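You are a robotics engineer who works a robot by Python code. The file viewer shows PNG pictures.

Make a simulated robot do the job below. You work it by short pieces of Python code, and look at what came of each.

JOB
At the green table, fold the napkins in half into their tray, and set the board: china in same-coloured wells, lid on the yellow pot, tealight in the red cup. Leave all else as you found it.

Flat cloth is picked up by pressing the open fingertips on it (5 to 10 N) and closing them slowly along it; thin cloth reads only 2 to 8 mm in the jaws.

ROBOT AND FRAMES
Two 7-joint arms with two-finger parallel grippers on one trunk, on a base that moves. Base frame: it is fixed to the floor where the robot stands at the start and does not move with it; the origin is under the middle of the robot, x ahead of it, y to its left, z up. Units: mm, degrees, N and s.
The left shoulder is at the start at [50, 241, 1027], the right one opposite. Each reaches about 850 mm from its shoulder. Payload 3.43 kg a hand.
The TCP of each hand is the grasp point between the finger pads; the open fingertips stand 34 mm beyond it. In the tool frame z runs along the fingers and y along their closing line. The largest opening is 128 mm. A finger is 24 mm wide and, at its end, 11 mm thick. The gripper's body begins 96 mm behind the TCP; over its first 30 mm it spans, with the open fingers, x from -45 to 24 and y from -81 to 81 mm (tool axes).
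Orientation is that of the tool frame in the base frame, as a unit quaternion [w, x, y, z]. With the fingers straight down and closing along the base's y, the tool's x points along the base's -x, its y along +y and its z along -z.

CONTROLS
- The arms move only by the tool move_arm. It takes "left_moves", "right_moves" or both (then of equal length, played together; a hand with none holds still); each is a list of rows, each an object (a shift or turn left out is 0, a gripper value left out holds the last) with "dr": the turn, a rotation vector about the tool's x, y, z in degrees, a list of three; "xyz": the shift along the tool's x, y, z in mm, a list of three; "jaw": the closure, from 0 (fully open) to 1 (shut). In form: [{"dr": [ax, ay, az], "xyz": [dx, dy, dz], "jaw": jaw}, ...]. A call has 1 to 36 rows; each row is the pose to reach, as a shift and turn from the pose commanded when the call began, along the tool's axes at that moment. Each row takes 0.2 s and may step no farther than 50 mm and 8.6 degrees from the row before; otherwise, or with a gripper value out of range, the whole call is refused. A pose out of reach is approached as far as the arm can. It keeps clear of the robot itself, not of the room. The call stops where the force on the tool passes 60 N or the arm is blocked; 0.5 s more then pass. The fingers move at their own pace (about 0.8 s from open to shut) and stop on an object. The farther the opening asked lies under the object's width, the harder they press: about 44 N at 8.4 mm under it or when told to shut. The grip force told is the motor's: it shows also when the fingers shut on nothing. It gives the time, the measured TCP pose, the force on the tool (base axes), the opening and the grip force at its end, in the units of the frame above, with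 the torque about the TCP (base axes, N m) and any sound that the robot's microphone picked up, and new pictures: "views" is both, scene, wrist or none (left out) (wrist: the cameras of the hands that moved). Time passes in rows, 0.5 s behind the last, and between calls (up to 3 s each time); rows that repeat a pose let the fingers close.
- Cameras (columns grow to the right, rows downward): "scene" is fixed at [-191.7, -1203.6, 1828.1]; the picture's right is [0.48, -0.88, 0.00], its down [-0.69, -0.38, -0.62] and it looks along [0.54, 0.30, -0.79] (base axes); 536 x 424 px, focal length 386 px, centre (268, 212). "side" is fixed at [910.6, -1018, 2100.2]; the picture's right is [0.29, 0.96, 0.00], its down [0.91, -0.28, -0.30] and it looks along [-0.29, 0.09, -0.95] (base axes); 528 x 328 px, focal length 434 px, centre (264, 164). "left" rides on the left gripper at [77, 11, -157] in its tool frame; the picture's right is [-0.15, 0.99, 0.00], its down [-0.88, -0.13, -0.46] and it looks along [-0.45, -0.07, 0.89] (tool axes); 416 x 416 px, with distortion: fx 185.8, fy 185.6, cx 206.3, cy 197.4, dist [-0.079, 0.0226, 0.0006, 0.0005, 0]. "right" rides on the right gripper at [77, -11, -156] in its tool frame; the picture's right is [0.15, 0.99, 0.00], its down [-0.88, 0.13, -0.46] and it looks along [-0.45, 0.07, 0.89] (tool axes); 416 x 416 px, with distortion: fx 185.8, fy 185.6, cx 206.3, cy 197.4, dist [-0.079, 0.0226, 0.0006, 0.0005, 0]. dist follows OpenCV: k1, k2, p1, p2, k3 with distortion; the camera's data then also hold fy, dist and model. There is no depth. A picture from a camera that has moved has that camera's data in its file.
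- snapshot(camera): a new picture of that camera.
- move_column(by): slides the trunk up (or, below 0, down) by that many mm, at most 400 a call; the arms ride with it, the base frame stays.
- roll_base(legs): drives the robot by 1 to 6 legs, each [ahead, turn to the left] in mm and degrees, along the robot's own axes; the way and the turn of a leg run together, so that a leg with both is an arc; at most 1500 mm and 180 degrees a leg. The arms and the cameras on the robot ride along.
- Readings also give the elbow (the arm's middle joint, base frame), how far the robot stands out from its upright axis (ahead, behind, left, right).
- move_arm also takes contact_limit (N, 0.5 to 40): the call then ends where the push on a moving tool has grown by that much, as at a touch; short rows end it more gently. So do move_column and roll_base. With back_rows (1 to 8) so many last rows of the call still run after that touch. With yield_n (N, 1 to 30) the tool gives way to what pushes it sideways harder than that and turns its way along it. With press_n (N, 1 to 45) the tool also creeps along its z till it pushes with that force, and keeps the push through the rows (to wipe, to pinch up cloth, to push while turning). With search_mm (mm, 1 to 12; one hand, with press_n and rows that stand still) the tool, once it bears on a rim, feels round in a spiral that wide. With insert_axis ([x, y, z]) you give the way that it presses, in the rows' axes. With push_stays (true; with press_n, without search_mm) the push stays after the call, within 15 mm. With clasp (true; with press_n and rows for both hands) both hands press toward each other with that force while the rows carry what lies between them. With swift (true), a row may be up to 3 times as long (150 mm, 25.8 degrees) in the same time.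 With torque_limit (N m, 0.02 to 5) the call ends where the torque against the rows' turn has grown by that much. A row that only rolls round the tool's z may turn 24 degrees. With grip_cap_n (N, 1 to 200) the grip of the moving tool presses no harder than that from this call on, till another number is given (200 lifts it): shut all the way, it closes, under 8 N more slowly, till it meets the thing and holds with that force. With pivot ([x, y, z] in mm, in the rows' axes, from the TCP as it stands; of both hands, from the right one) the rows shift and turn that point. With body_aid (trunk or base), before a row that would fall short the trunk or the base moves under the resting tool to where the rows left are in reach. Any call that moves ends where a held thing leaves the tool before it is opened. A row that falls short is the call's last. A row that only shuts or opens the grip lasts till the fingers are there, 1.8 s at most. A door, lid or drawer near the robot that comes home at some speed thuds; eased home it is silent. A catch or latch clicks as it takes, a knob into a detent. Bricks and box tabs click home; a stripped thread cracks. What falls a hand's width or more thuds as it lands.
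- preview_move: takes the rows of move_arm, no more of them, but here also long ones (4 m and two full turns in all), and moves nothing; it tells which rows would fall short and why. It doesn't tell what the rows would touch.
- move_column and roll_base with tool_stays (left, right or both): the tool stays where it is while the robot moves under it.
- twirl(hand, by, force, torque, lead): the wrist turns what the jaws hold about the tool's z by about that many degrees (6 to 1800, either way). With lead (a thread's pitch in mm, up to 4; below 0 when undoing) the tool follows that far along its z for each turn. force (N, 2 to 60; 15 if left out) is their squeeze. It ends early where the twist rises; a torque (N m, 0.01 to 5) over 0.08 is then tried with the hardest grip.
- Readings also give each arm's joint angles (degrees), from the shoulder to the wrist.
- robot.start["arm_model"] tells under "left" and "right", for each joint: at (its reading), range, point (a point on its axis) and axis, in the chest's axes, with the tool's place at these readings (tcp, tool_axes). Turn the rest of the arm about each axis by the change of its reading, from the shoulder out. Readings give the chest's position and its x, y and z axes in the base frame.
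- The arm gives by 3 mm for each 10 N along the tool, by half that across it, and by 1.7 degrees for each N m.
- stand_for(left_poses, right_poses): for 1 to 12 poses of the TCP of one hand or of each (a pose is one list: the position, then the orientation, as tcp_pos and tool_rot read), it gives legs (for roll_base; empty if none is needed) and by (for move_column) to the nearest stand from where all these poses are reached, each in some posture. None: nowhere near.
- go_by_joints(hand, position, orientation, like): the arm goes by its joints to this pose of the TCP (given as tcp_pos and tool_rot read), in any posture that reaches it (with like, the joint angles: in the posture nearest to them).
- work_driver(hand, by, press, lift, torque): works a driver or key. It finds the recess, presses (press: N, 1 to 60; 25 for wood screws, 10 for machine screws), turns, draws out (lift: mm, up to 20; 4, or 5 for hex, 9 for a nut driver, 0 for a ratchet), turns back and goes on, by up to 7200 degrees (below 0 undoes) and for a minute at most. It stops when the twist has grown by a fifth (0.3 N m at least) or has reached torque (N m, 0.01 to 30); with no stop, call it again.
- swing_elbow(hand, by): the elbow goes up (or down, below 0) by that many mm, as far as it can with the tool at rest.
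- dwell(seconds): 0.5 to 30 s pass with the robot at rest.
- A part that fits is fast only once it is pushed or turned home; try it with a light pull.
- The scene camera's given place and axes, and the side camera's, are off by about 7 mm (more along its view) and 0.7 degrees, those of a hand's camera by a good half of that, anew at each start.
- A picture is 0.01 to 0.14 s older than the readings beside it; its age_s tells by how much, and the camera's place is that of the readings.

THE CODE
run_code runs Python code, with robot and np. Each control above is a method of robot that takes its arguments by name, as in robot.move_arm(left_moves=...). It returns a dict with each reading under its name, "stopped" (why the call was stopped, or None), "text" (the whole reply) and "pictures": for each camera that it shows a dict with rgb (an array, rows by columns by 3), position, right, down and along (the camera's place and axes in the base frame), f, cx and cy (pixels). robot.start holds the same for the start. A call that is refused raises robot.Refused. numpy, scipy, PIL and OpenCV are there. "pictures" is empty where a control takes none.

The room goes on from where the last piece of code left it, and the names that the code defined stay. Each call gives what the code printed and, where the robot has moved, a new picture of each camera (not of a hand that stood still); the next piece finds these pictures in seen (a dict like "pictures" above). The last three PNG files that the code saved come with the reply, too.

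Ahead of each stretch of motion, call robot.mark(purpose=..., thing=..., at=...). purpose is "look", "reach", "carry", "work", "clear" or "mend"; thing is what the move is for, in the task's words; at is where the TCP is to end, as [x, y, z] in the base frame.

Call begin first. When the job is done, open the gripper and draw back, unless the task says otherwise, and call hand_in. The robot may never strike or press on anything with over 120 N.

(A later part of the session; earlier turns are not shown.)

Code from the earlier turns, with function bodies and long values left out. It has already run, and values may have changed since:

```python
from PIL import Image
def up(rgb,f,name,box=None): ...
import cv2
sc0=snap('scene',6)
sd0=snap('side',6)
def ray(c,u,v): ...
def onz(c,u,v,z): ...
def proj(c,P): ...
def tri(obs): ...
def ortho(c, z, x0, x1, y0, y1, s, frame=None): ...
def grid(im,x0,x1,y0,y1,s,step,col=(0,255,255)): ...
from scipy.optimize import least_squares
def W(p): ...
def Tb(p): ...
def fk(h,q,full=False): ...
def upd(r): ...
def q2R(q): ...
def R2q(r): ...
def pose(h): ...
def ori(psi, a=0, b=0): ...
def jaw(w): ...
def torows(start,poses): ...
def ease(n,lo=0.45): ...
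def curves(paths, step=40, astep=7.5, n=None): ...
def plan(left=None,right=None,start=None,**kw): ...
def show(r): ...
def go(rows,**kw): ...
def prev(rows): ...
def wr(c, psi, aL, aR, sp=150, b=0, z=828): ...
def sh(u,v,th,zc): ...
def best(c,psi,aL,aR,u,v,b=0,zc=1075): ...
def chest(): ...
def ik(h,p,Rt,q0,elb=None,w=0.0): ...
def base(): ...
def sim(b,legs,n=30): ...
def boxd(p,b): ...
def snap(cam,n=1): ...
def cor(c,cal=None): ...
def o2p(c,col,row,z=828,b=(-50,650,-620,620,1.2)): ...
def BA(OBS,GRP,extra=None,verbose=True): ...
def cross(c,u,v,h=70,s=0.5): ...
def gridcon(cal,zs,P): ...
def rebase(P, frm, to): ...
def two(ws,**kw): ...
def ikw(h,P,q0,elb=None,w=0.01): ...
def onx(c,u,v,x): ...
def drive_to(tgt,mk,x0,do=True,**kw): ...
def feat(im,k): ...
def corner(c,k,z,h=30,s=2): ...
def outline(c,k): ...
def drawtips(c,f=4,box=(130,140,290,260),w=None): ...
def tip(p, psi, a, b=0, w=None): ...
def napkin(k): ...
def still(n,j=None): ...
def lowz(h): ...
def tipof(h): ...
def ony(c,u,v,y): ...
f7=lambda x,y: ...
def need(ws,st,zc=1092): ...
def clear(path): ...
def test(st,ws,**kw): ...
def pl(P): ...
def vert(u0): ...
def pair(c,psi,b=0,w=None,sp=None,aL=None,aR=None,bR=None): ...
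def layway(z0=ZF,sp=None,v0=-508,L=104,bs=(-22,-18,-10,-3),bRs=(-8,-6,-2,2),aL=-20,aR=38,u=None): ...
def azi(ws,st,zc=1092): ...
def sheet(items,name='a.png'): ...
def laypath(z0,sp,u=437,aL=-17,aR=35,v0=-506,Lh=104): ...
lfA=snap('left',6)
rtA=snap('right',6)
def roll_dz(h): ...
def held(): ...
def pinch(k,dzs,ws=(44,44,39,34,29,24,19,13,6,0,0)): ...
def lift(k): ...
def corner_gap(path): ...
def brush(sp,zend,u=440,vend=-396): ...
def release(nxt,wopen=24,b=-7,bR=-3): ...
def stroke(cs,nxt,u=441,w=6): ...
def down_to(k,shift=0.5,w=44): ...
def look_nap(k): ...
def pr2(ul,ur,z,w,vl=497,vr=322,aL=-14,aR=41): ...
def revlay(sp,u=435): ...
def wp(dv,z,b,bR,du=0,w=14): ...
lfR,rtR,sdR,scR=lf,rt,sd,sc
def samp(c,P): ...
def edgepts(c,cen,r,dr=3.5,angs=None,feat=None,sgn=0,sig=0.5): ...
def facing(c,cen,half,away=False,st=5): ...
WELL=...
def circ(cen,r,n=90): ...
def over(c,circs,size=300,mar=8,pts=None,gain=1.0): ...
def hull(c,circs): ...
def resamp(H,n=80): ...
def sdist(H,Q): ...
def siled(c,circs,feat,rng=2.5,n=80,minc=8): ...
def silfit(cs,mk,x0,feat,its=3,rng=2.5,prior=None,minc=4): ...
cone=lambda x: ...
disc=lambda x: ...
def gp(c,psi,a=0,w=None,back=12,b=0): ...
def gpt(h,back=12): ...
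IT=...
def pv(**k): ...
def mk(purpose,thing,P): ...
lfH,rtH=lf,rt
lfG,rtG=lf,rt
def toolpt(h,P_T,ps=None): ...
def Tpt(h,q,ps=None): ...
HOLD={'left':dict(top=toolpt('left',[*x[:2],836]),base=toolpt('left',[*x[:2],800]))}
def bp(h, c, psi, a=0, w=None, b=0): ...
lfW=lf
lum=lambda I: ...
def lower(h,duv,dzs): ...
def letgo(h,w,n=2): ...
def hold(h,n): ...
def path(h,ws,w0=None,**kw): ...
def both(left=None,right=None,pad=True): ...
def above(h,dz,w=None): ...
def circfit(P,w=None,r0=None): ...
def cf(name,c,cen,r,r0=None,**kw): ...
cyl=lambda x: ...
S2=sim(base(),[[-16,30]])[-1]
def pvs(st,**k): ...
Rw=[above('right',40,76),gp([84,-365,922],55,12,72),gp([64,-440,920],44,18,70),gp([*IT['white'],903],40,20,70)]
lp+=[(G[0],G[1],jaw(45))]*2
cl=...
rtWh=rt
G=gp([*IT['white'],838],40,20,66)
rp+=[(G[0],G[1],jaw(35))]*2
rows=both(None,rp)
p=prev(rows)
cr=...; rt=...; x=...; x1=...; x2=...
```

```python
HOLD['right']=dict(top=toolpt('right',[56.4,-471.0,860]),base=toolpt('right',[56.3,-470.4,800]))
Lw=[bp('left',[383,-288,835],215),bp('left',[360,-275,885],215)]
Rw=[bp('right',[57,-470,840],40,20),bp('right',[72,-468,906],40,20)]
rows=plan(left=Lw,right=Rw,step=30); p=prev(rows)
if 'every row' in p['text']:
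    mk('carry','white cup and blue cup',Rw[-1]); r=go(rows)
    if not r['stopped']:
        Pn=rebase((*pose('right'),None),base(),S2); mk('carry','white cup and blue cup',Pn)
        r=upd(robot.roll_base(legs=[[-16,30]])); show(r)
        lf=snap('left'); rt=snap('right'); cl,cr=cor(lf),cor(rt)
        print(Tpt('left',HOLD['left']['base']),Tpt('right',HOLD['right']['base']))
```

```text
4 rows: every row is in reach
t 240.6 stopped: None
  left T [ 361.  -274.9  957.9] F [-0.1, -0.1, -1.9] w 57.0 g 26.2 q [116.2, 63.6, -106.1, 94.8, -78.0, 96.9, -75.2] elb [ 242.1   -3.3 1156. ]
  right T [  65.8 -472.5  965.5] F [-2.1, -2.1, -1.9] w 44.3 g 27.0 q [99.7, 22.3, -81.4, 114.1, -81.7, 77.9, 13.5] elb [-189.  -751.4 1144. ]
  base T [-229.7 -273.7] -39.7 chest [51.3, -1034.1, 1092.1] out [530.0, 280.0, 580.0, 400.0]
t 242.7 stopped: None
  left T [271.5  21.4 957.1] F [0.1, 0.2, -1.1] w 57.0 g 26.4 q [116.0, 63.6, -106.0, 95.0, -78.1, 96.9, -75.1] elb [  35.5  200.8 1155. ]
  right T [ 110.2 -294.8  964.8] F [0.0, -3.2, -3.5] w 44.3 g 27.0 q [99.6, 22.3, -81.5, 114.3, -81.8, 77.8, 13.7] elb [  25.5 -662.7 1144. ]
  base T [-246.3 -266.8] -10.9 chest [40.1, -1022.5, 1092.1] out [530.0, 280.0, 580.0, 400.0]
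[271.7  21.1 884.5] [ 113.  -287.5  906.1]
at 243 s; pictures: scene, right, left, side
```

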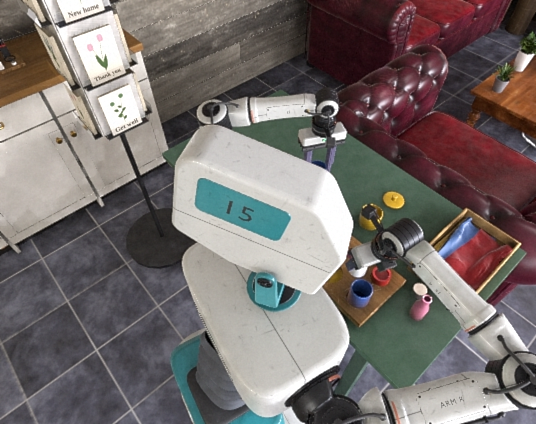

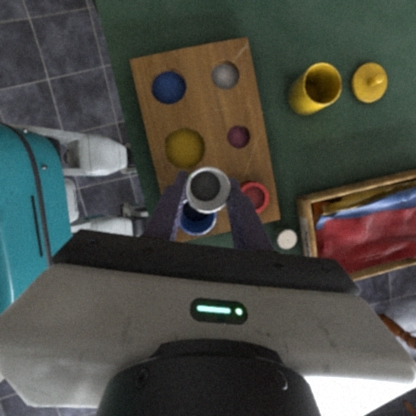

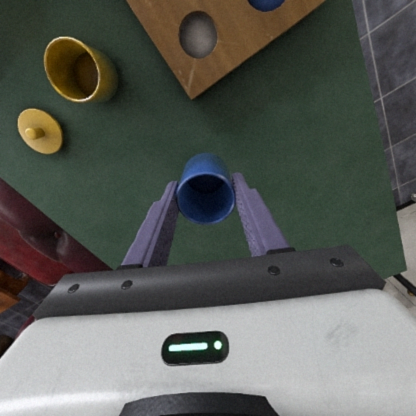

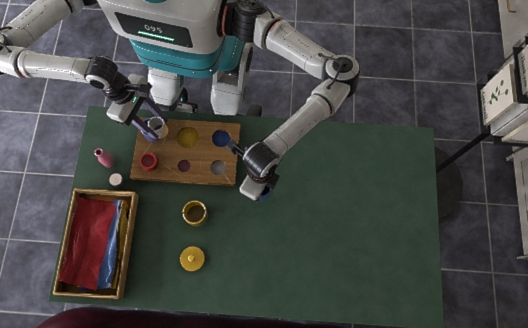

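```python
lfT,rtT=lf,rt
for k in('wW','wB1','wY','wP'):
    u2,v2,d2=WELL[k]; x=cf(k,cr,[u2,v2,825],d2/2,angs=facing(cr,[u2,v2,825],100) if k!='wY' else np.arange(0,360,5)); print('   offset',(x[:2]-[u2,v2]).round(1))
u2,v2,d2=WELL['wW']; x=cf('wW left',cl,[u2,v2,825],d2/2,angs=facing(cl,[u2,v2,825],100)); print('   offset',(x[:2]-[u2,v2]).round(1))
Tp=Tpt('right',HOLD['right']['top']); print(Tp); cf('white inner',cr,Tp,19.5,dr=2.5,feat=lum,sgn=1)
u,v,d=WELL['wW']
Rw=[bp('right',[135,-235,897],69,20),bp('right',[172,-155,862],69,20),bp('right',[u-2,v-5,841],69,20),bp('right',[u,v,831],69,20)]
rows=plan(right=Rw,step=30); p=prev(rows)
pv(right=Rw+[bp('right',[u,v,812],69,20),bp('right',[u,v-5,860],69,20)])
```

```text
wW [ 188.  -118.2] d 47.3 res 0.33 41
   offset [-0.9  0.1]
wB1 [  91.2 -118. ] d 58.3 res 0.28 41
   offset [-1.1  0.1]
wY [  95.7 -223.4] d 68.6 res 0.7 70
   offset [-0.5 -0.1]
wP [ 189.3 -222.7] d 39.4 res 0.25 41
   offset [-1.6  0.7]
wW left [ 188.8 -117.7] d 47.7 res 0.18 41
   offset [-0.1  0.6]
[ 113.1 -287.8  966.1]
white inner [ 112.9 -288.3] d 39.2 res 0.17 53
8 rows: every row is in reach
every row is in reach
at 243 s; pictures: scene, side
```

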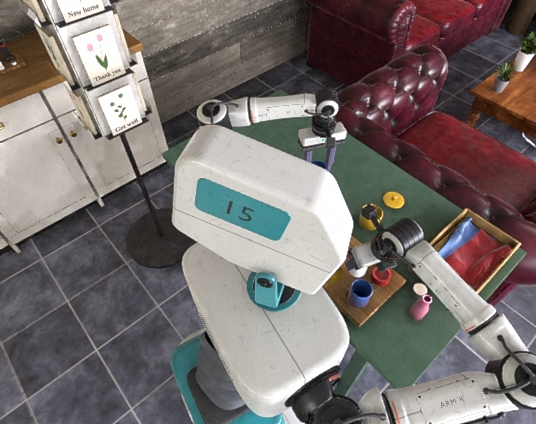

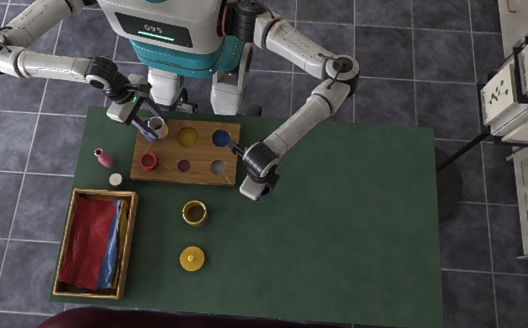

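```python
u,v=188.3,-118.1
Rw=[bp('right',[135,-235,897],69,20),bp('right',[170,-158,858],69,20),bp('right',[u-2,v-5,839],69,20),bp('right',[u,v,831],69,20)]
rows=plan(right=Rw,step=28); p=prev(rows)
mk('carry','white cup',Rw[-1]); r=go(rows)
lf=snap('left'); rt=snap('right'); cl,cr=cor(lf),cor(rt); B=Tpt('right',HOLD['right']['base']); Tp=Tpt('right',HOLD['right']['top']); print(B,Tp)
cf('white inner',cr,Tp,19.5,dr=2.5,feat=lum,sgn=1); cf('white floor',cr,B+[0,0,4],19.5,dr=3,feat=lum,sgn=1,angs=facing(cr,B,100,away=True))
u2,v2,d2=WELL['wB1']; x=cf('wB1',cr,[u2,v2,825],d2/2,angs=facing(cr,[u2,v2,825],80)); print('   offset',(x[:2]-[u2,v2]).round(1))
Image.fromarray(np.hstack([over(cr,[([u,v,825],24),(B,22.5),(Tp,22.5)],700,gain=1.3),over(cl,[([188.8,-117.7,825],24),(B,22.5)],700,gain=1.5)])).save('a.png')
```

```text
8 rows: every row is in reach
t 244.7 stopped: None
  left T [271.4  21.5 957.2] F [0.2, -0.5, -0.6] w 57.0 g 26.5 q [116.0, 63.6, -106.0, 95.0, -78.0, 96.9, -75.1] elb [  34.5  200.4 1155. ]
  right T [ 185.3 -125.1  889.7] F [-0.6, -2.4, -1.7] w 44.3 g 26.5 q [93.0, -11.4, -89.6, 75.9, -90.1, 70.8, 8.2] elb [  67.2 -487.6 1108. ]
  base T [-246.3 -266.8] -10.8 chest [39.9, -1022.7, 1092.1] out [530.0, 280.0, 580.0, 300.0]
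[ 188.1 -117.8  831. ] [ 188.2 -118.2  891. ]
white inner [ 188.1 -118.7] d 39.1 res 0.2 58
white floor [ 187.8 -118. ] d 38.4 res 0.13 41
wB1 [  92.  -116.8] d 57.9 res 0.18 33
   offset [-0.3  1.3]
at 245 s; pictures: scene, right, side, a.png
```

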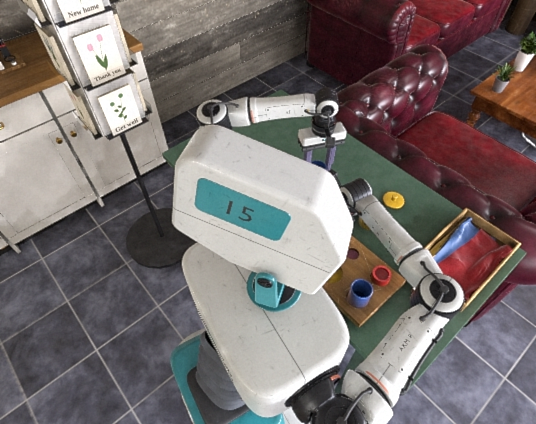

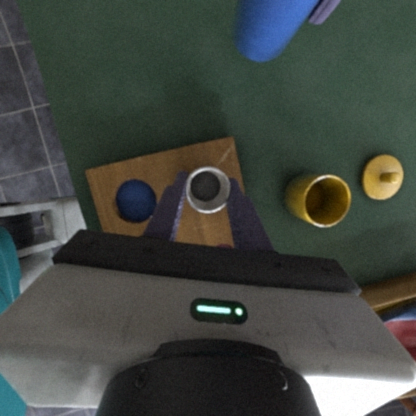

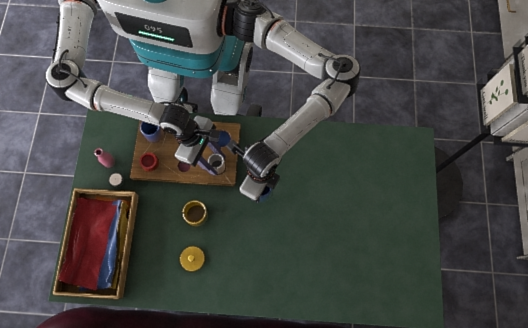

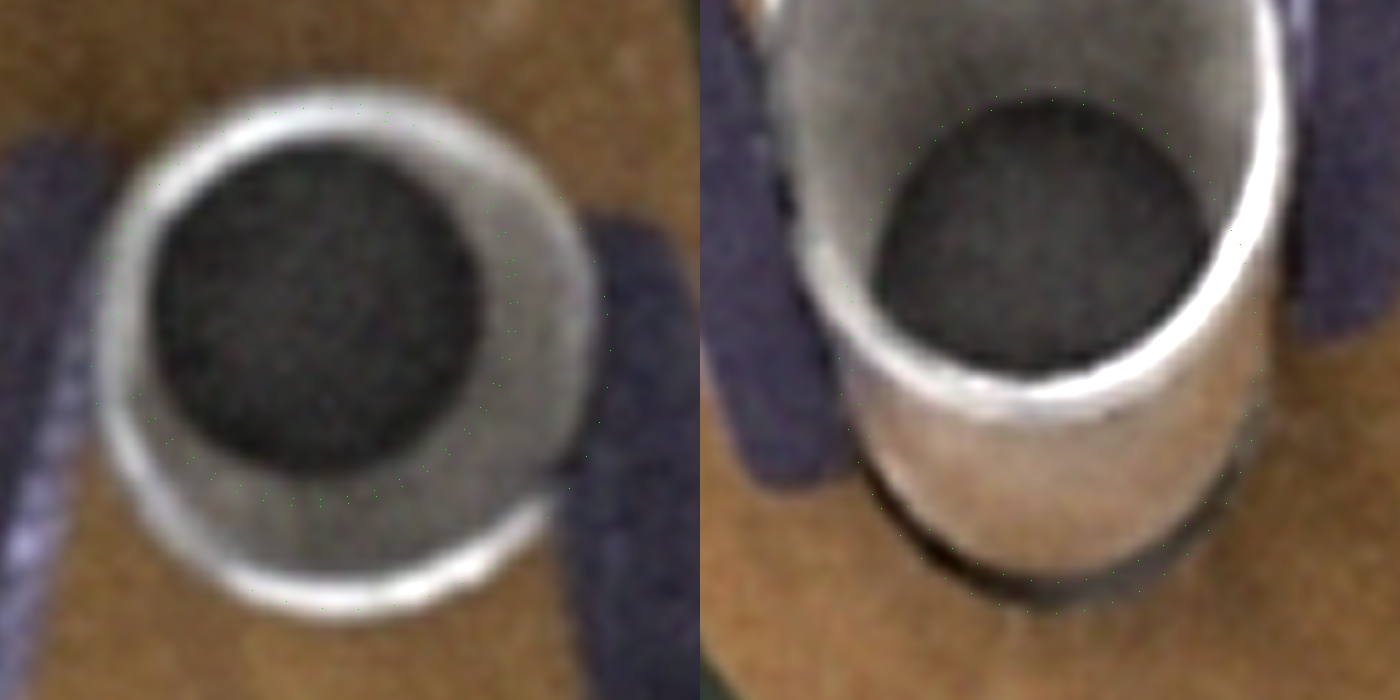

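```python
an=facing(cl,B,70,st=3)
xw=cf('well',cl,[188.8,-117.7,825],24,24,dr=1.5,angs=an,feat=lum,sgn=1,sig=.4); xf=cf('foot',cl,B,22.5,22.5,dr=2,angs=an,feat=lum,sgn=-1,sig=.4)
duv=np.clip(((xw-xf)[:2]+np.array([188.3,-117.5])-[187.8,-118.0])/2,-1,1); print(duv)
rows={'right_moves':lower('right',duv,[1.5,4,7,11,15,18,20.5])}
robot.mark(purpose='carry',thing='white cup',at=[float(x) for x in pose('right')[0]+[0,0,-17]])
r=go(rows,contact_limit=7)
B=Tpt('right',HOLD['right']['base']); Tp=Tpt('right',HOLD['right']['top']); print(B,Tp)
rt=snap('right'); cr=cor(rt); lf=snap('left'); cl=cor(lf)
cf('white inner',cr,Tp,19.5,dr=2.5,feat=lum,sgn=1)
Image.fromarray(over(cl,[([188.8,-117.7,825],24),(Tp,22.5)],600,gain=1.5)).save('a.png')
```

```text
well [ 188.7 -118.1] d 48.0 res 0.11 45
foot [ 188.4 -118.5] d 45.0 res 0.18 47
[0.4 0.5]
t 247.0 stopped: stopped in row 7 (right hand): the force on the tool changed by as much as was asked; the commanded pose now lies on the row's line, as far along as the tool got
  left T [271.3  21.5 957.1] F [0.5, -0.5, -0.1] w 57.0 g 26.7 q [116.0, 63.6, -106.0, 95.0, -78.0, 96.9, -75.1] elb [  34.5  200.4 1155. ]
  right T [ 186.  -124.7  872.6] F [-0.7, -2.0, -0.5] w 44.3 g 26.7 q [91.4, -11.4, -91.0, 75.8, -91.3, 69.3, 8.1] elb [  68.1 -487.3 1099. ]
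  base T [-246.3 -266.8] -10.8 chest [39.9, -1022.7, 1092.1] out [530.0, 280.0, 580.0, 300.0]
[ 188.8 -117.4  813.9] [ 188.9 -117.8  873.9]
white inner [ 188.8 -118.4] d 39.2 res 0.23 53
at 247 s; pictures: scene, right, side, a.png
```

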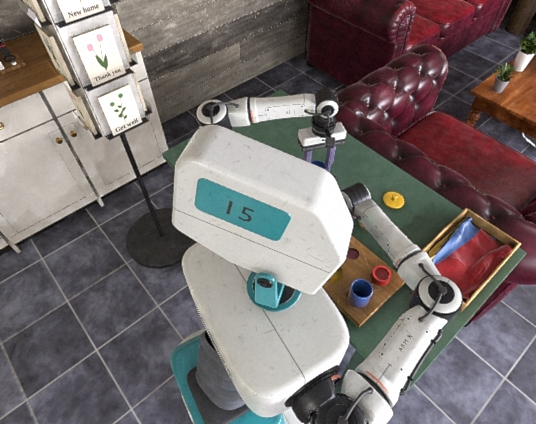

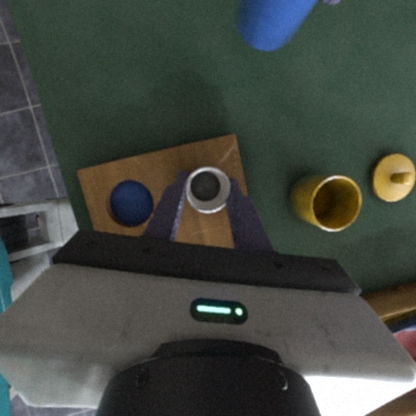

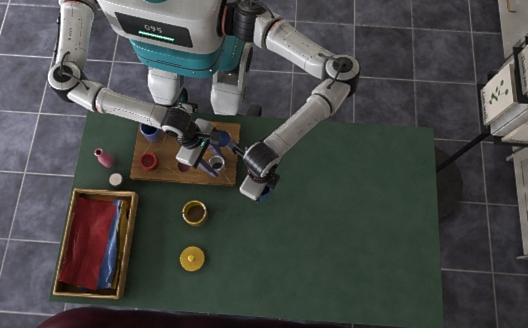

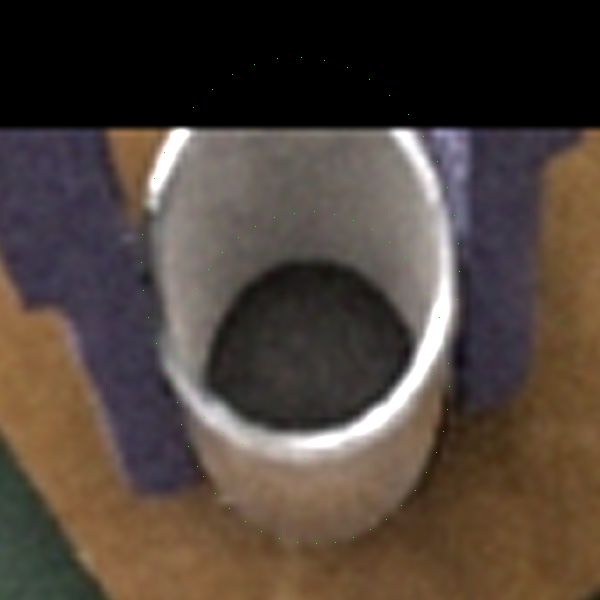

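```python
def sideview(c,uv,z0,z1,hw,s):
    cp=Tb(c['position']); d=np.array(uv)-cp[:2]; d/=np.linalg.norm(d); n=np.array([d[1],-d[0]])
    zs=z1-(np.arange(int((z1-z0)*s))+.5)/s; xs=-hw+(np.arange(int(2*hw*s))+.5)/s
    Z,X=np.meshgrid(zs,xs,indexing='ij'); P=np.c_[uv[0]+X.ravel()*n[0],uv[1]+X.ravel()*n[1],Z.ravel()]
    im=(samp(c,P)*1.4).clip(0,255).astype(np.uint8).reshape(*Z.shape,3).copy()
    for z in range(int(np.ceil(z0/10)*10),int(z1),10):
        r=int((z1-z)*s); cv2.line(im,(0,r),(12,r),(0,255,255),1); cv2.putText(im,str(z),(14,r+4),0,.35,(0,255,255),1)
    for x in(-20,-10,0,10,20):
        for r in range(0,im.shape[0],8): im[r,int((x+hw)*s)]=(0,255,0)
    return im
Image.fromarray(np.hstack([sideview(cor(c),IT['vase'],760,925,35,4.5) for c in (lfW,rtWh,rtA,sc0,sd0)])).save('a.png')
def tops(cs,cen,r,feat,sgn):
    # circle in 3D from several pictures
    x=np.r_[cen,r]
    for it in range(3):
        obs=[]
        for c in cs:
            P,g,a=edgepts(c,x[:3],x[3],dr=2.5,feat=feat,sgn=sgn); k=g>0.3*np.percentile(g,75); obs.append((Tb(c['position']),P[k]))
        def res(y): return np.concatenate([np.linalg.norm((o+(P-o)*((y[2]-o[2])/(P[:,2]-o[2]))[:,None])[:,:2]-y[:2],axis=1)-y[3] for o,P in obs])
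        s=least_squares(res,x,loss='cauchy',f_scale=.3); x=s.x
    return x,np.median(abs(s.fun))
print(tops([cor(c) for c in(lfW,rtWh,rtA,rtH,rtG,lfA)],[*IT['vase'],900],9.5,lum,1))
```

```text
(array([ 221.2, -502.3,  899.7,    9.3]), np.float64(0.7318287874267728))
at 247 s; pictures: a.png
```

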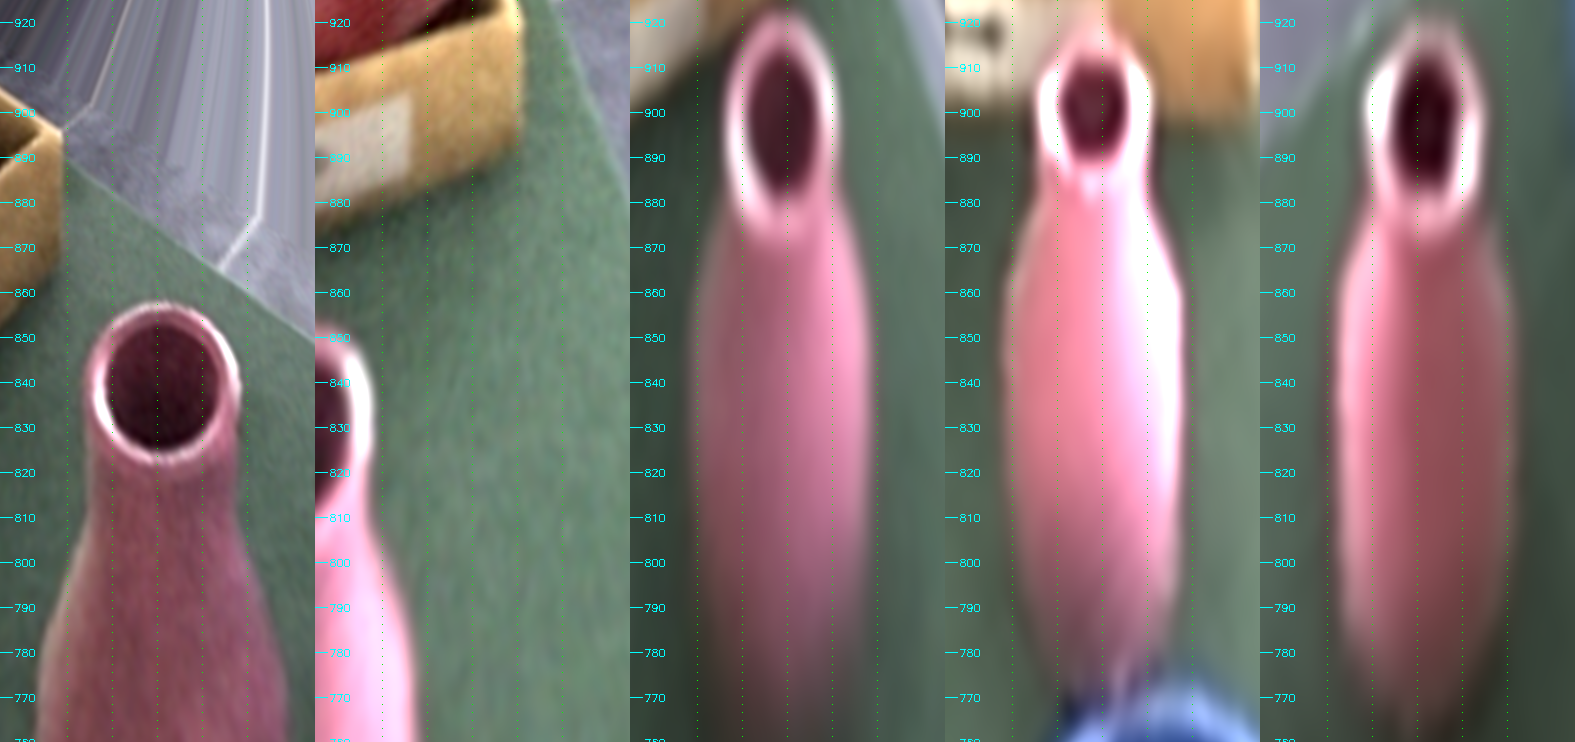

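```python
sc=snap('scene'); sd=snap('side')
sheet([(sc0,5,(385,270,465,360)),(scR,5,(385,270,465,360)),(sc,5,(385,270,465,360))],'a.png')
P,e=tri([(cor(lfW),46,137),(cor(rtWh),290,102),(cor(rtH),192,117),(cor(rtG),186,104)]); print(Tb(P),e)
x,e=tops([cor(c) for c in(lfW,rtWh,rtH,rtG)],Tb(P),9.5,lum,1); print(x,e)
IT['vase']=list(x[:2])
Image.fromarray(np.hstack([sideview(cor(c),IT['vase'],760,925,35,4.5) for c in (lfW,rtWh,sc,sd)])).save('b.png')
b=(0,610,-570,-40)
Image.fromarray(np.hstack([grid(ortho(cor(c),815,*b,1.3,frame=W),*b,1.3,50) for c in (sdR,sd)])).save('c.png')
```

```text
[ 188.4 -461.8  900.1] [2.2, 1.1, 1.3, 1.6]
[ 188.5 -461.9  899.     8.8] 0.20196319648066918
at 247 s; pictures: a.png, b.png, c.png
```

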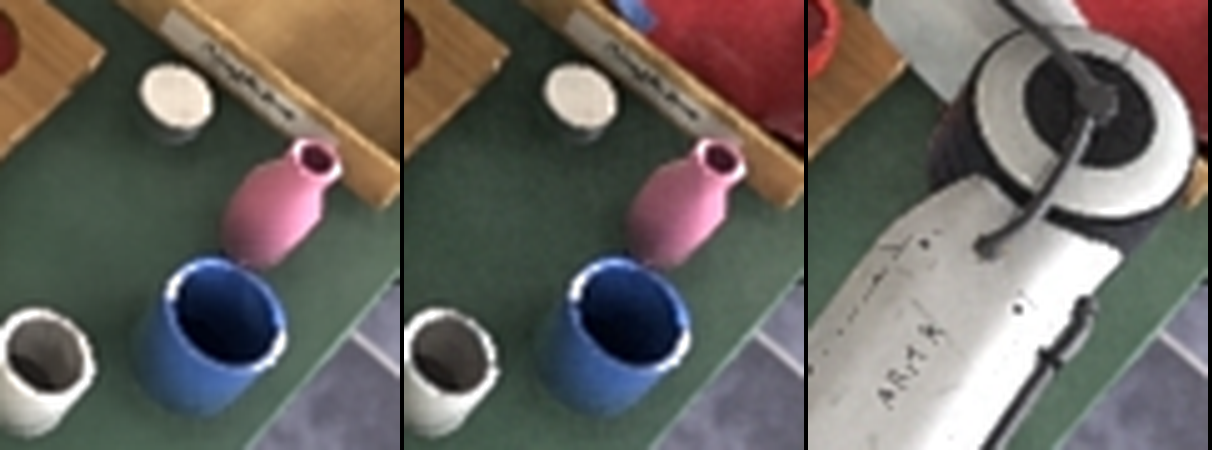

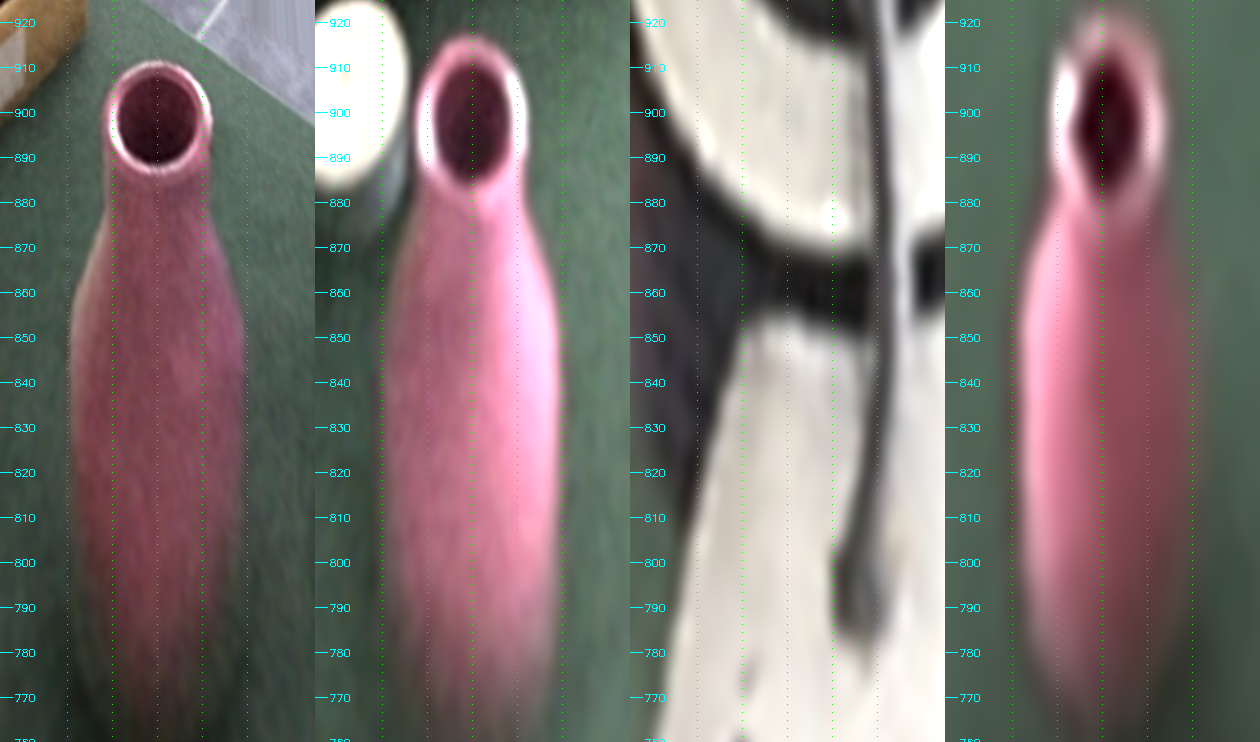

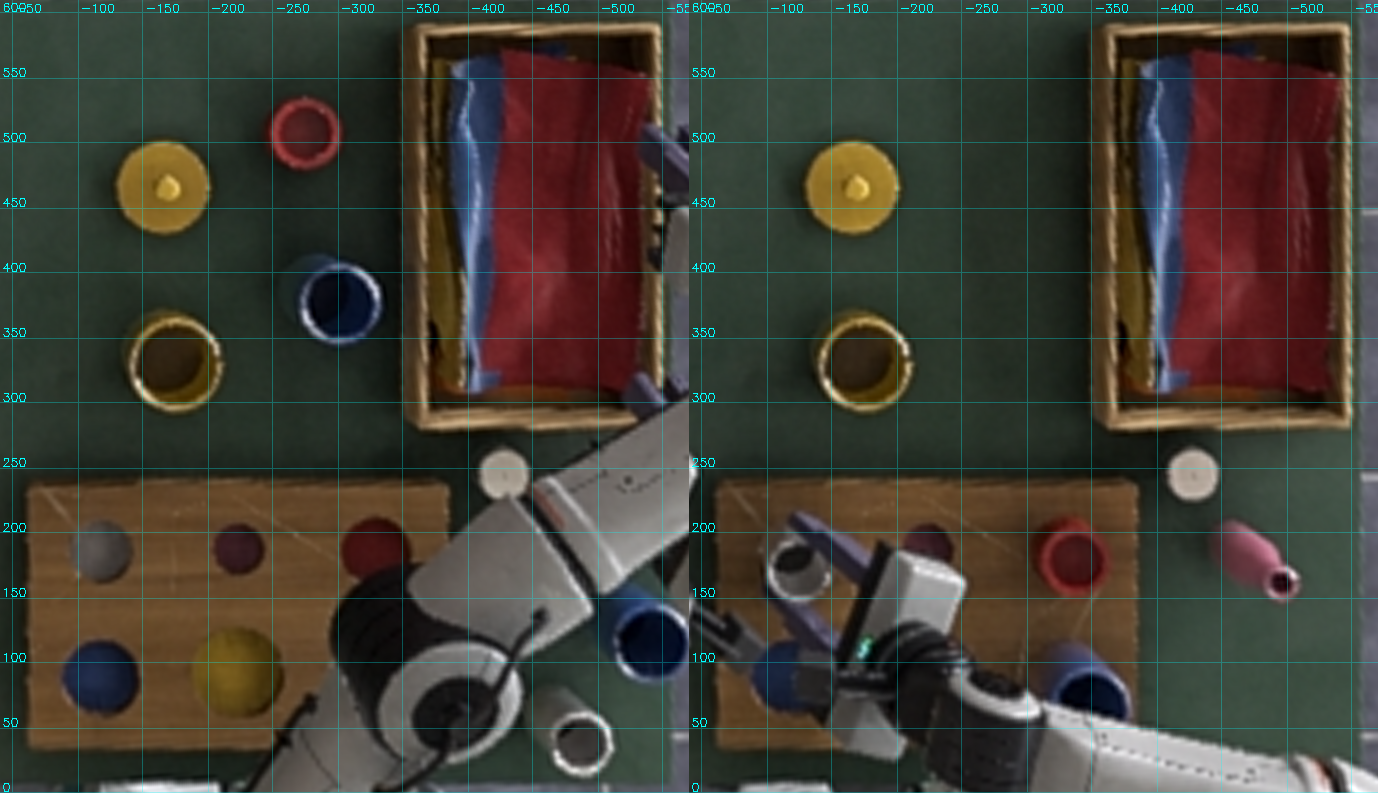

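```python
Rw=[gp([186,-124,888],69,20,64),gp([186,-200,920],66,15,64),gp([188,-350,936],59,5,64),gp([*IT['vase'],928],55,0,64)]
rp=letgo('right',64)+path('right',Rw,step=36,astep=6)
rows=both(None,rp); p=prev(rows)
pv(right=Rw+[gp([*IT['vase'],844],55,0),gp([*WELL['wP'][:2],905],55,0),gp([*WELL['wP'][:2],856],55,0)])
if 'every row' in p['text']:
    mk('reach','pink vase',Rw[-1]); r=go(rows)
    rt=snap('right'); cr=cor(rt); print(gpt('right')); rtV=rt
    cf('mouth',cr,[*IT['vase'],899],8.8,dr=2.5,feat=lum,sgn=1)
    Image.fromarray(over(cr,[([*IT['vase'],899],12),([*IT['vase'],855],19),([*IT['vase'],800],19)],700,gain=1.2)).save('a.png')
```

```text
14 rows: every row is in reach
every row is in reach
t 250.4 stopped: None
  left T [271.3  21.4 957.2] F [0.1, -0.4, -0.4] w 57.0 g 26.4 q [116.0, 63.6, -106.0, 95.0, -78.0, 96.9, -75.1] elb [  34.5  200.4 1155. ]
  right T [ 188.7 -462.9  949.4] F [1.5, -2.7, -0.7] w 64.3 g 0.1 q [101.1, 29.7, -88.0, 94.5, -79.5, 96.6, 0.3] elb [   2.7 -695.9 1147. ]
  base T [-246.3 -266.8] -10.8 chest [39.9, -1022.8, 1092.1] out [530.0, 280.0, 580.0, 440.0]
[ 188.6 -462.8  927.4]
mouth [ 188.1 -461.8] d 17.1 res 0.11 60
at 250 s; pictures: scene, right, side, a.png
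```

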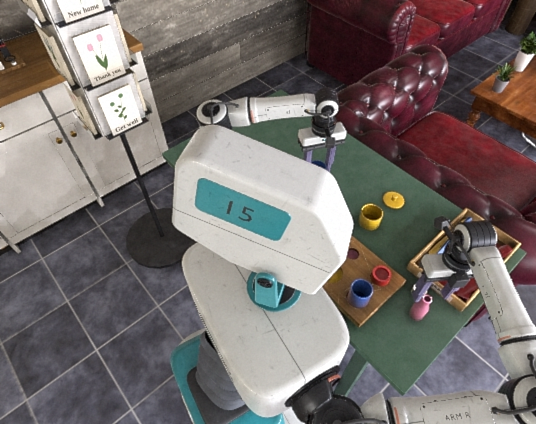

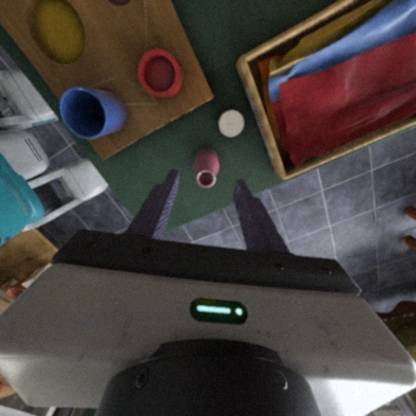

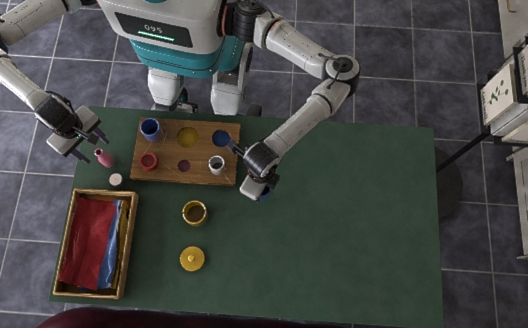

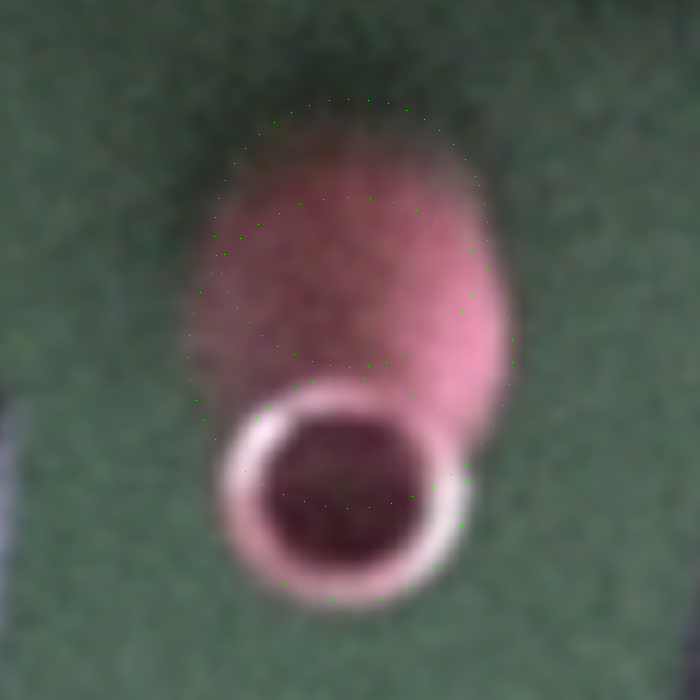

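```python
IT['vase']=[188.3,-461.7]
G=gp([*IT['vase'],844],55,0,58)
rp=path('right',[G],step=18); rp+=[G]; rp+=[(G[0],G[1],jaw(27))]*2
rows=both(None,rp); p=prev(rows)
if 'every row' in p['text']:
    mk('reach','pink vase',G); r=go(rows,grip_cap_n=30)
    rt=snap('right'); cr=cor(rt); print(gpt('right')); rtV2=rt
    x=cf('mouth',cr,[*IT['vase'],899],8.8,dr=2.5,feat=lum,sgn=1)
    Image.fromarray(over(cr,[([*x[:2],899],12),([*x[:2],855],19),([*x[:2],800],19)],700,gain=1.3)).save('a.png')
```

```text
9 rows: every row is in reach
t 253.2 stopped: None
  left T [271.4  21.6 957.2] F [-0.1, 0.1, -0.3] w 57.0 g 26.1 q [116.4, 63.5, -105.8, 94.8, -77.8, 97.3, -75.2] elb [  34.5  200.4 1153. ]
  right T [ 187.9 -461.3  866. ] F [1.3, -1.1, -1.3] w 37.0 g 28.7 q [95.1, 30.3, -94.2, 97.6, -86.0, 87.9, 1.2] elb [   5.2 -699.2 1112. ]
  base T [-246.3 -266.8] -10.8 chest [40.0, -1022.7, 1088.7] out [530.0, 280.0, 580.0, 440.0]
[ 188.  -461.4  844. ]
mouth [ 188.  -461.9] d 17.8 res 0.25 60
at 253 s; pictures: scene, right, side, a.png
```

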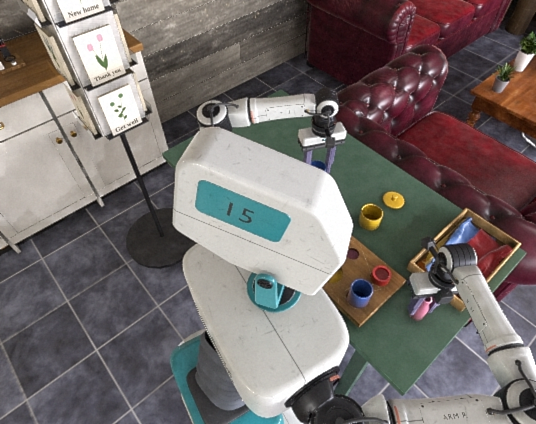

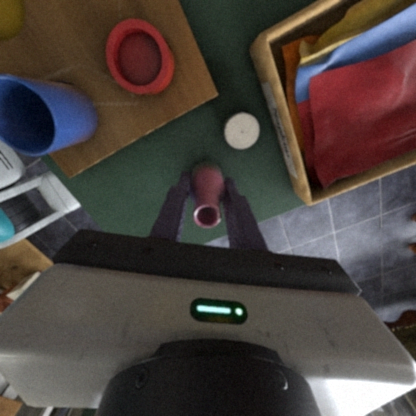

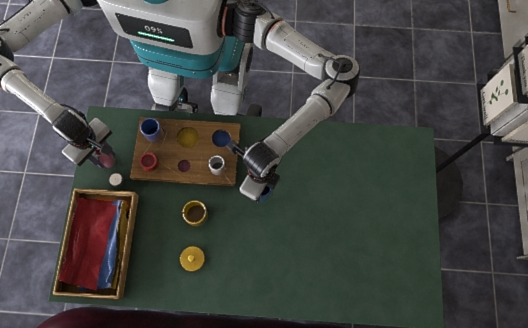

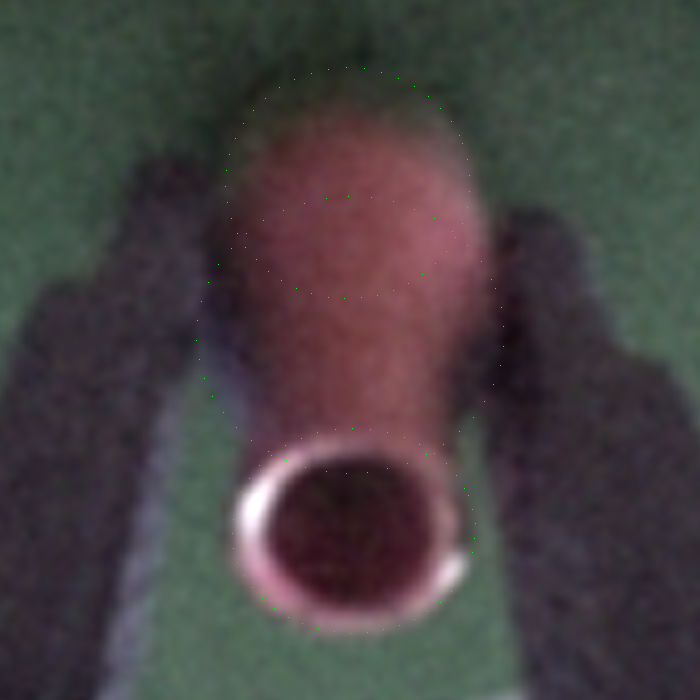

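```python
HOLD['right']=dict(top=toolpt('right',[188.0,-461.9,899]),base=toolpt('right',[188.1,-461.6,800])); print(HOLD['right'])
u,v=190.5,-223.1
Rw=[bp('right',[188,-457,832],55),bp('right',[189,-405,868],55),bp('right',[190,-290,872],55),bp('right',[u,v-10,850],55),bp('right',[u,v,831],55)]
rows=plan(right=Rw,step=28); p=prev(rows)
if 'every row' in p['text']:
    mk('carry','pink vase',Rw[-1]); r=go(rows)
    lf=snap('left'); rt=snap('right'); cl,cr=cor(lf),cor(rt); B=Tpt('right',HOLD['right']['base']); Tp=Tpt('right',HOLD['right']['top']); print(B,Tp)
    cf('mouth',cr,Tp,8.8,dr=2.5,feat=lum,sgn=1)
    for k in('wY','wB1'):
        u2,v2,d2=WELL[k]; x=cf(k,cr,[u2,v2,825],d2/2,angs=facing(cr,[u2,v2,825],80)); print('   offset',(x[:2]-[u2,v2]).round(1))
    an=55+np.arange(-60,61,3)
    xw=cf('well',cr,[u,v,825],20,19.9,dr=1.8,angs=an,feat=lum,sgn=1,sig=.4); xf=cf('foot',cr,B,18.7,18.7,dr=2,angs=an,feat=lum,sgn=-1,sig=.4)
    Image.fromarray(over(cr,[([u,v,825],19.8),(B,18.7)],700,gain=1.5)).save('a.png')
```

```text
{'top': array([ -0.4,   0.5, -33. ]), 'base': array([-0. ,  0.1, 66. ])}
11 rows: every row is in reach
t 255.9 stopped: None
  left T [271.4  21.5 957.2] F [-0.1, -0.1, -0.7] w 57.0 g 26.3 q [116.4, 63.5, -105.8, 94.8, -77.8, 97.3, -75.2] elb [  34.5  200.4 1153. ]
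  right T [ 191.  -223.1  897.6] F [-1.0, -1.3, -2.5] w 37.0 g 29.2 q [98.0, -9.7, -91.4, 70.2, -81.8, 90.2, 14.5] elb [  66.3 -496.5 1130. ]
  base T [-246.3 -266.8] -10.8 chest [39.9, -1022.7, 1088.7] out [530.0, 280.0, 580.0, 300.0]
[ 191.3 -223.3  831.6] [ 191.  -223.7  930.6]
mouth [ 191.4 -223.8] d 18.3 res 0.16 60
wY [  95.7 -222.5] d 69.8 res 0.65 29
   offset [-0.5  0.8]
wB1 [  92.  -117.7] d 59.1 res 0.19 33
   offset [-0.3  0.4]
well [ 190.7 -222.3] d 39.8 res 0.23 39
foot [ 190.9 -222.7] d 37.4 res 0.13 41
at 256 s; pictures: scene, right, side, a.png
```

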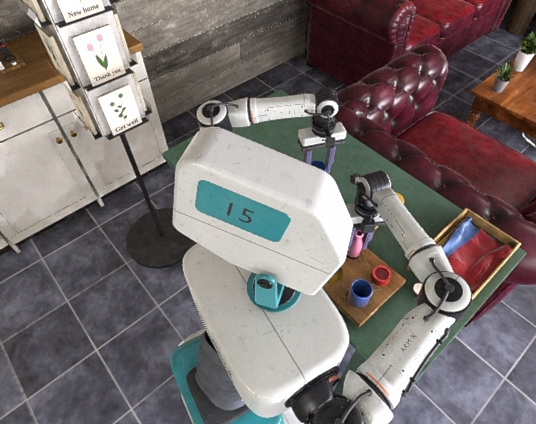

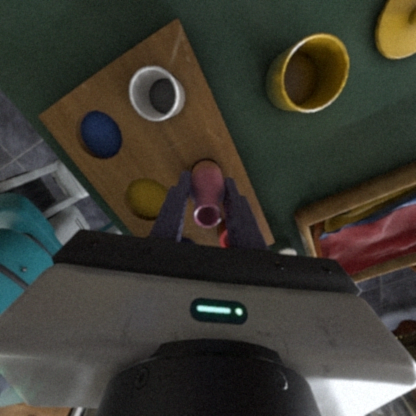

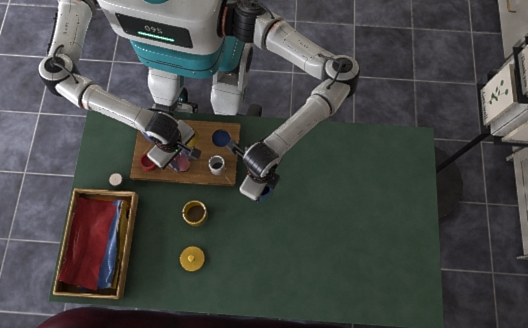

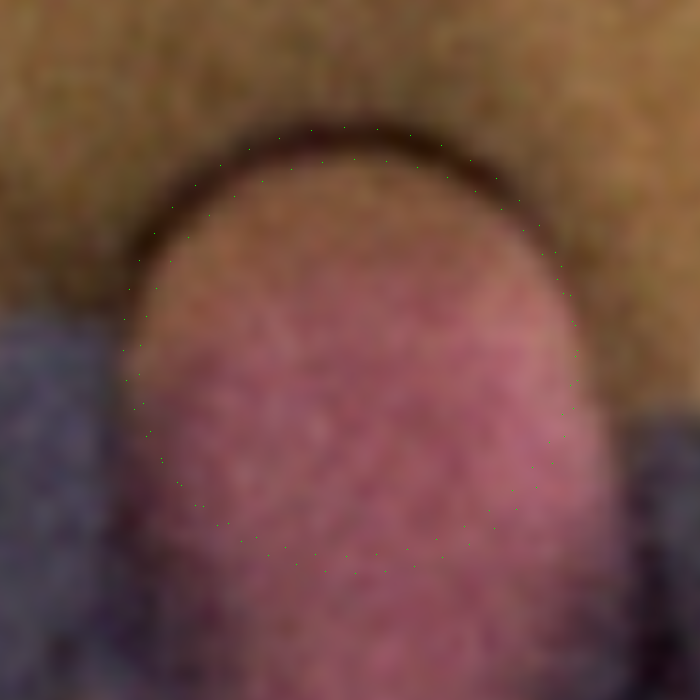

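```python
rows={'right_moves':lower('right',[-0.3,0.3],[2,4.5,7.5,11.5,15.5,18.5,21])}
robot.mark(purpose='carry',thing='pink vase',at=[float(x) for x in pose('right')[0]+[0,0,-17.5]])
r=go(rows,contact_limit=7)
B=Tpt('right',HOLD['right']['base']); Tp=Tpt('right',HOLD['right']['top']); print(B,Tp)
rt=snap('right'); cr=cor(rt)
cf('mouth',cr,Tp,8.8,dr=2.5,feat=lum,sgn=1)
Image.fromarray(over(cr,[([u,v,825],19.8),(Tp,12)],600,gain=1.5)).save('a.png')
```

```text
t 258.1 stopped: stopped in row 7 (right hand): the force on the tool changed by as much as was asked; the commanded pose now lies on the row's line, as far along as the tool got
  left T [271.4  21.6 957.1] F [-1.0, -0.4, -0.7] w 57.0 g 25.9 q [116.3, 63.5, -105.8, 94.8, -77.9, 97.3, -75.1] elb [  34.5  200.4 1153. ]
  right T [ 190.7 -223.   879.5] F [-0.5, -1.1, -0.2] w 37.0 g 28.7 q [96.4, -9.7, -92.8, 70.6, -82.9, 88.6, 14.8] elb [  67.2 -496.1 1121. ]
  base T [-246.3 -266.8] -10.8 chest [39.9, -1022.6, 1088.7] out [530.0, 280.0, 580.0, 300.0]
[ 190.7 -223.2  813.5] [ 190.9 -223.6  912.5]
mouth [ 191.2 -223.5] d 18.0 res 0.21 60
at 258 s; pictures: scene, right, side, a.png
```

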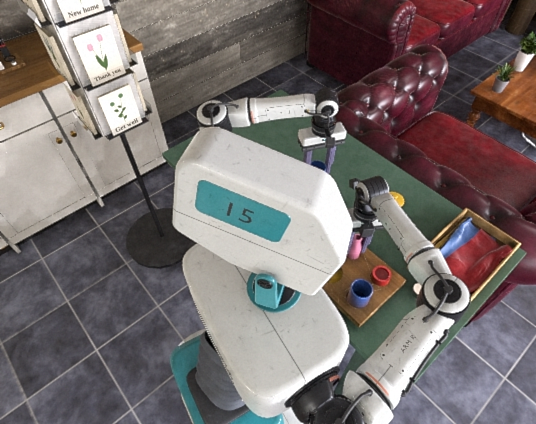

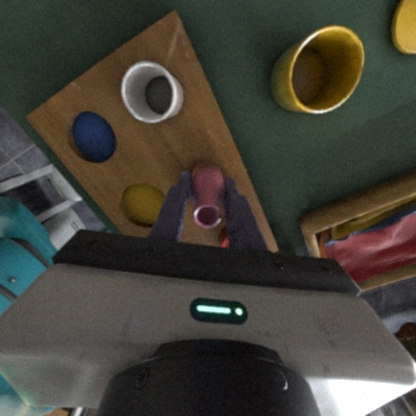

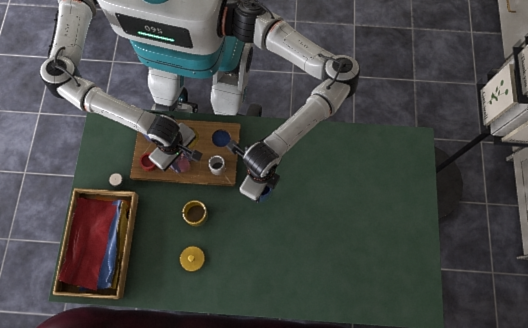

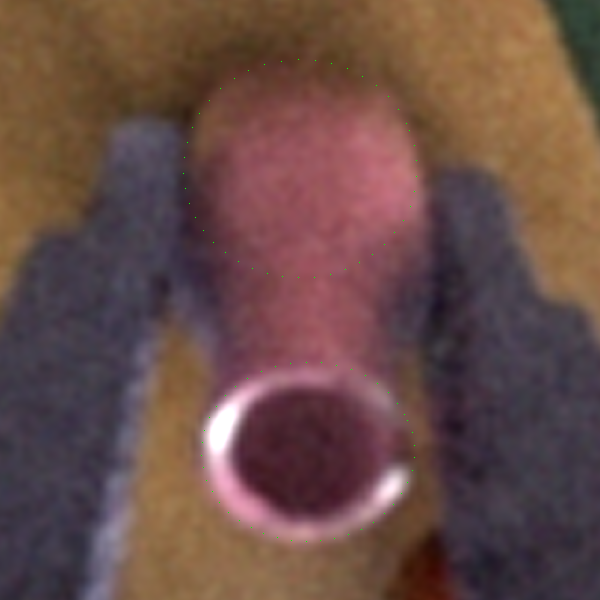

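```python
Rw=[gp([190.7,-223,905],55,0,58),gp([191,-228,940],53,0,58),gp([205,-290,945],35,0,58),gp([238,-395,912],5,0,58),gp([*IT['tea'],872],-6,0,58)]
rp=letgo('right',58)+path('right',Rw,step=34,astep=7)
u,v=92.1,-117.9
Lw=[bp('left',[180,-15,880],244),bp('left',[110,-75,862],244),bp('left',[u+1,v+6,841],244),bp('left',[u,v,831],244)]
lp=path('left',Lw,step=32); lp=hold('left',max(5,len(rp)-len(lp)))+lp
rows=both(lp,rp); p=prev(rows); print(len(lp),len(rp))
if 'every row' in p['text']:
    mk('carry','blue cup',Lw[-1]); r=go(rows)
    lf=snap('left'); rt=snap('right'); cl,cr=cor(lf),cor(rt); B=Tpt('left',HOLD['left']['base']); Tp=Tpt('left',HOLD['left']['top']); print(B,Tp); rtTe=rt
    an=244+np.arange(-55,56,3)
    xw=cf('well',cl,[u,v,825],29.6,29.6,dr=1.8,angs=an,feat=lum,sgn=1,sig=.4); xf=cf('foot',cl,B,28.5,28.5,dr=2,angs=an,feat=lum,sgn=-1,sig=.4)
    cf('top inner',cl,Tp,26,dr=2,feat=lambda I:I[...,2],sgn=1)
    u2,v2,d2=WELL['wY']; x=cf('wY',cl,[u2,v2,825],d2/2,angs=np.arange(0,360,5)); print('   offset',(x[:2]-[u2,v2]).round(1))
    cf('tea',cr,[*IT['tea'],822.8],19,dr=3,feat=lum,sgn=-1)
    Image.fromarray(np.hstack([over(cl,[([u,v,825],29.5),(B,28.5),(Tp,28.5)],700,gain=1.5),over(cr,[([*IT['tea'],822.8],19),([*IT['tea'],800],19)],700,gain=1.2)])).save('a.png')
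```

```text
14 rows: every row is in reach
14 14
t 261.6 stopped: None
  left T [  91.7 -117.6  903.8] F [0.4, 0.3, -1.7] w 57.0 g 26.5 q [115.6, 57.9, -105.6, 136.4, -75.9, 84.9, -29.5] elb [  55.3  179.4 1162. ]
  right T [ 248.  -425.9  892.8] F [-0.8, -1.1, -0.4] w 58.1 g 0.0 q [98.0, 17.9, -94.7, 78.1, -81.8, 89.3, 55.1] elb [  37.9 -641.9 1129. ]
  base T [-246.3 -266.8] -10.8 chest [39.9, -1022.6, 1088.7] out [620.0, 280.0, 560.0, 380.0]
[  92.1 -118.4  831.2] [  92.6 -118.9  903.2]
well [  91.1 -118.3] d 59.2 res 0.12 37
foot [  91.6 -118.1] d 57.0 res 0.09 37
top inner [  92.1 -119.3] d 51.2 res 0.19 51
wY [  95.5 -223.1] d 70.0 res 0.21 72
   offset [-0.6  0.2]
tea [ 247.5 -426.4] d 37.7 res 0.18 60
at 262 s; pictures: scene, right, left, side, a.png
```

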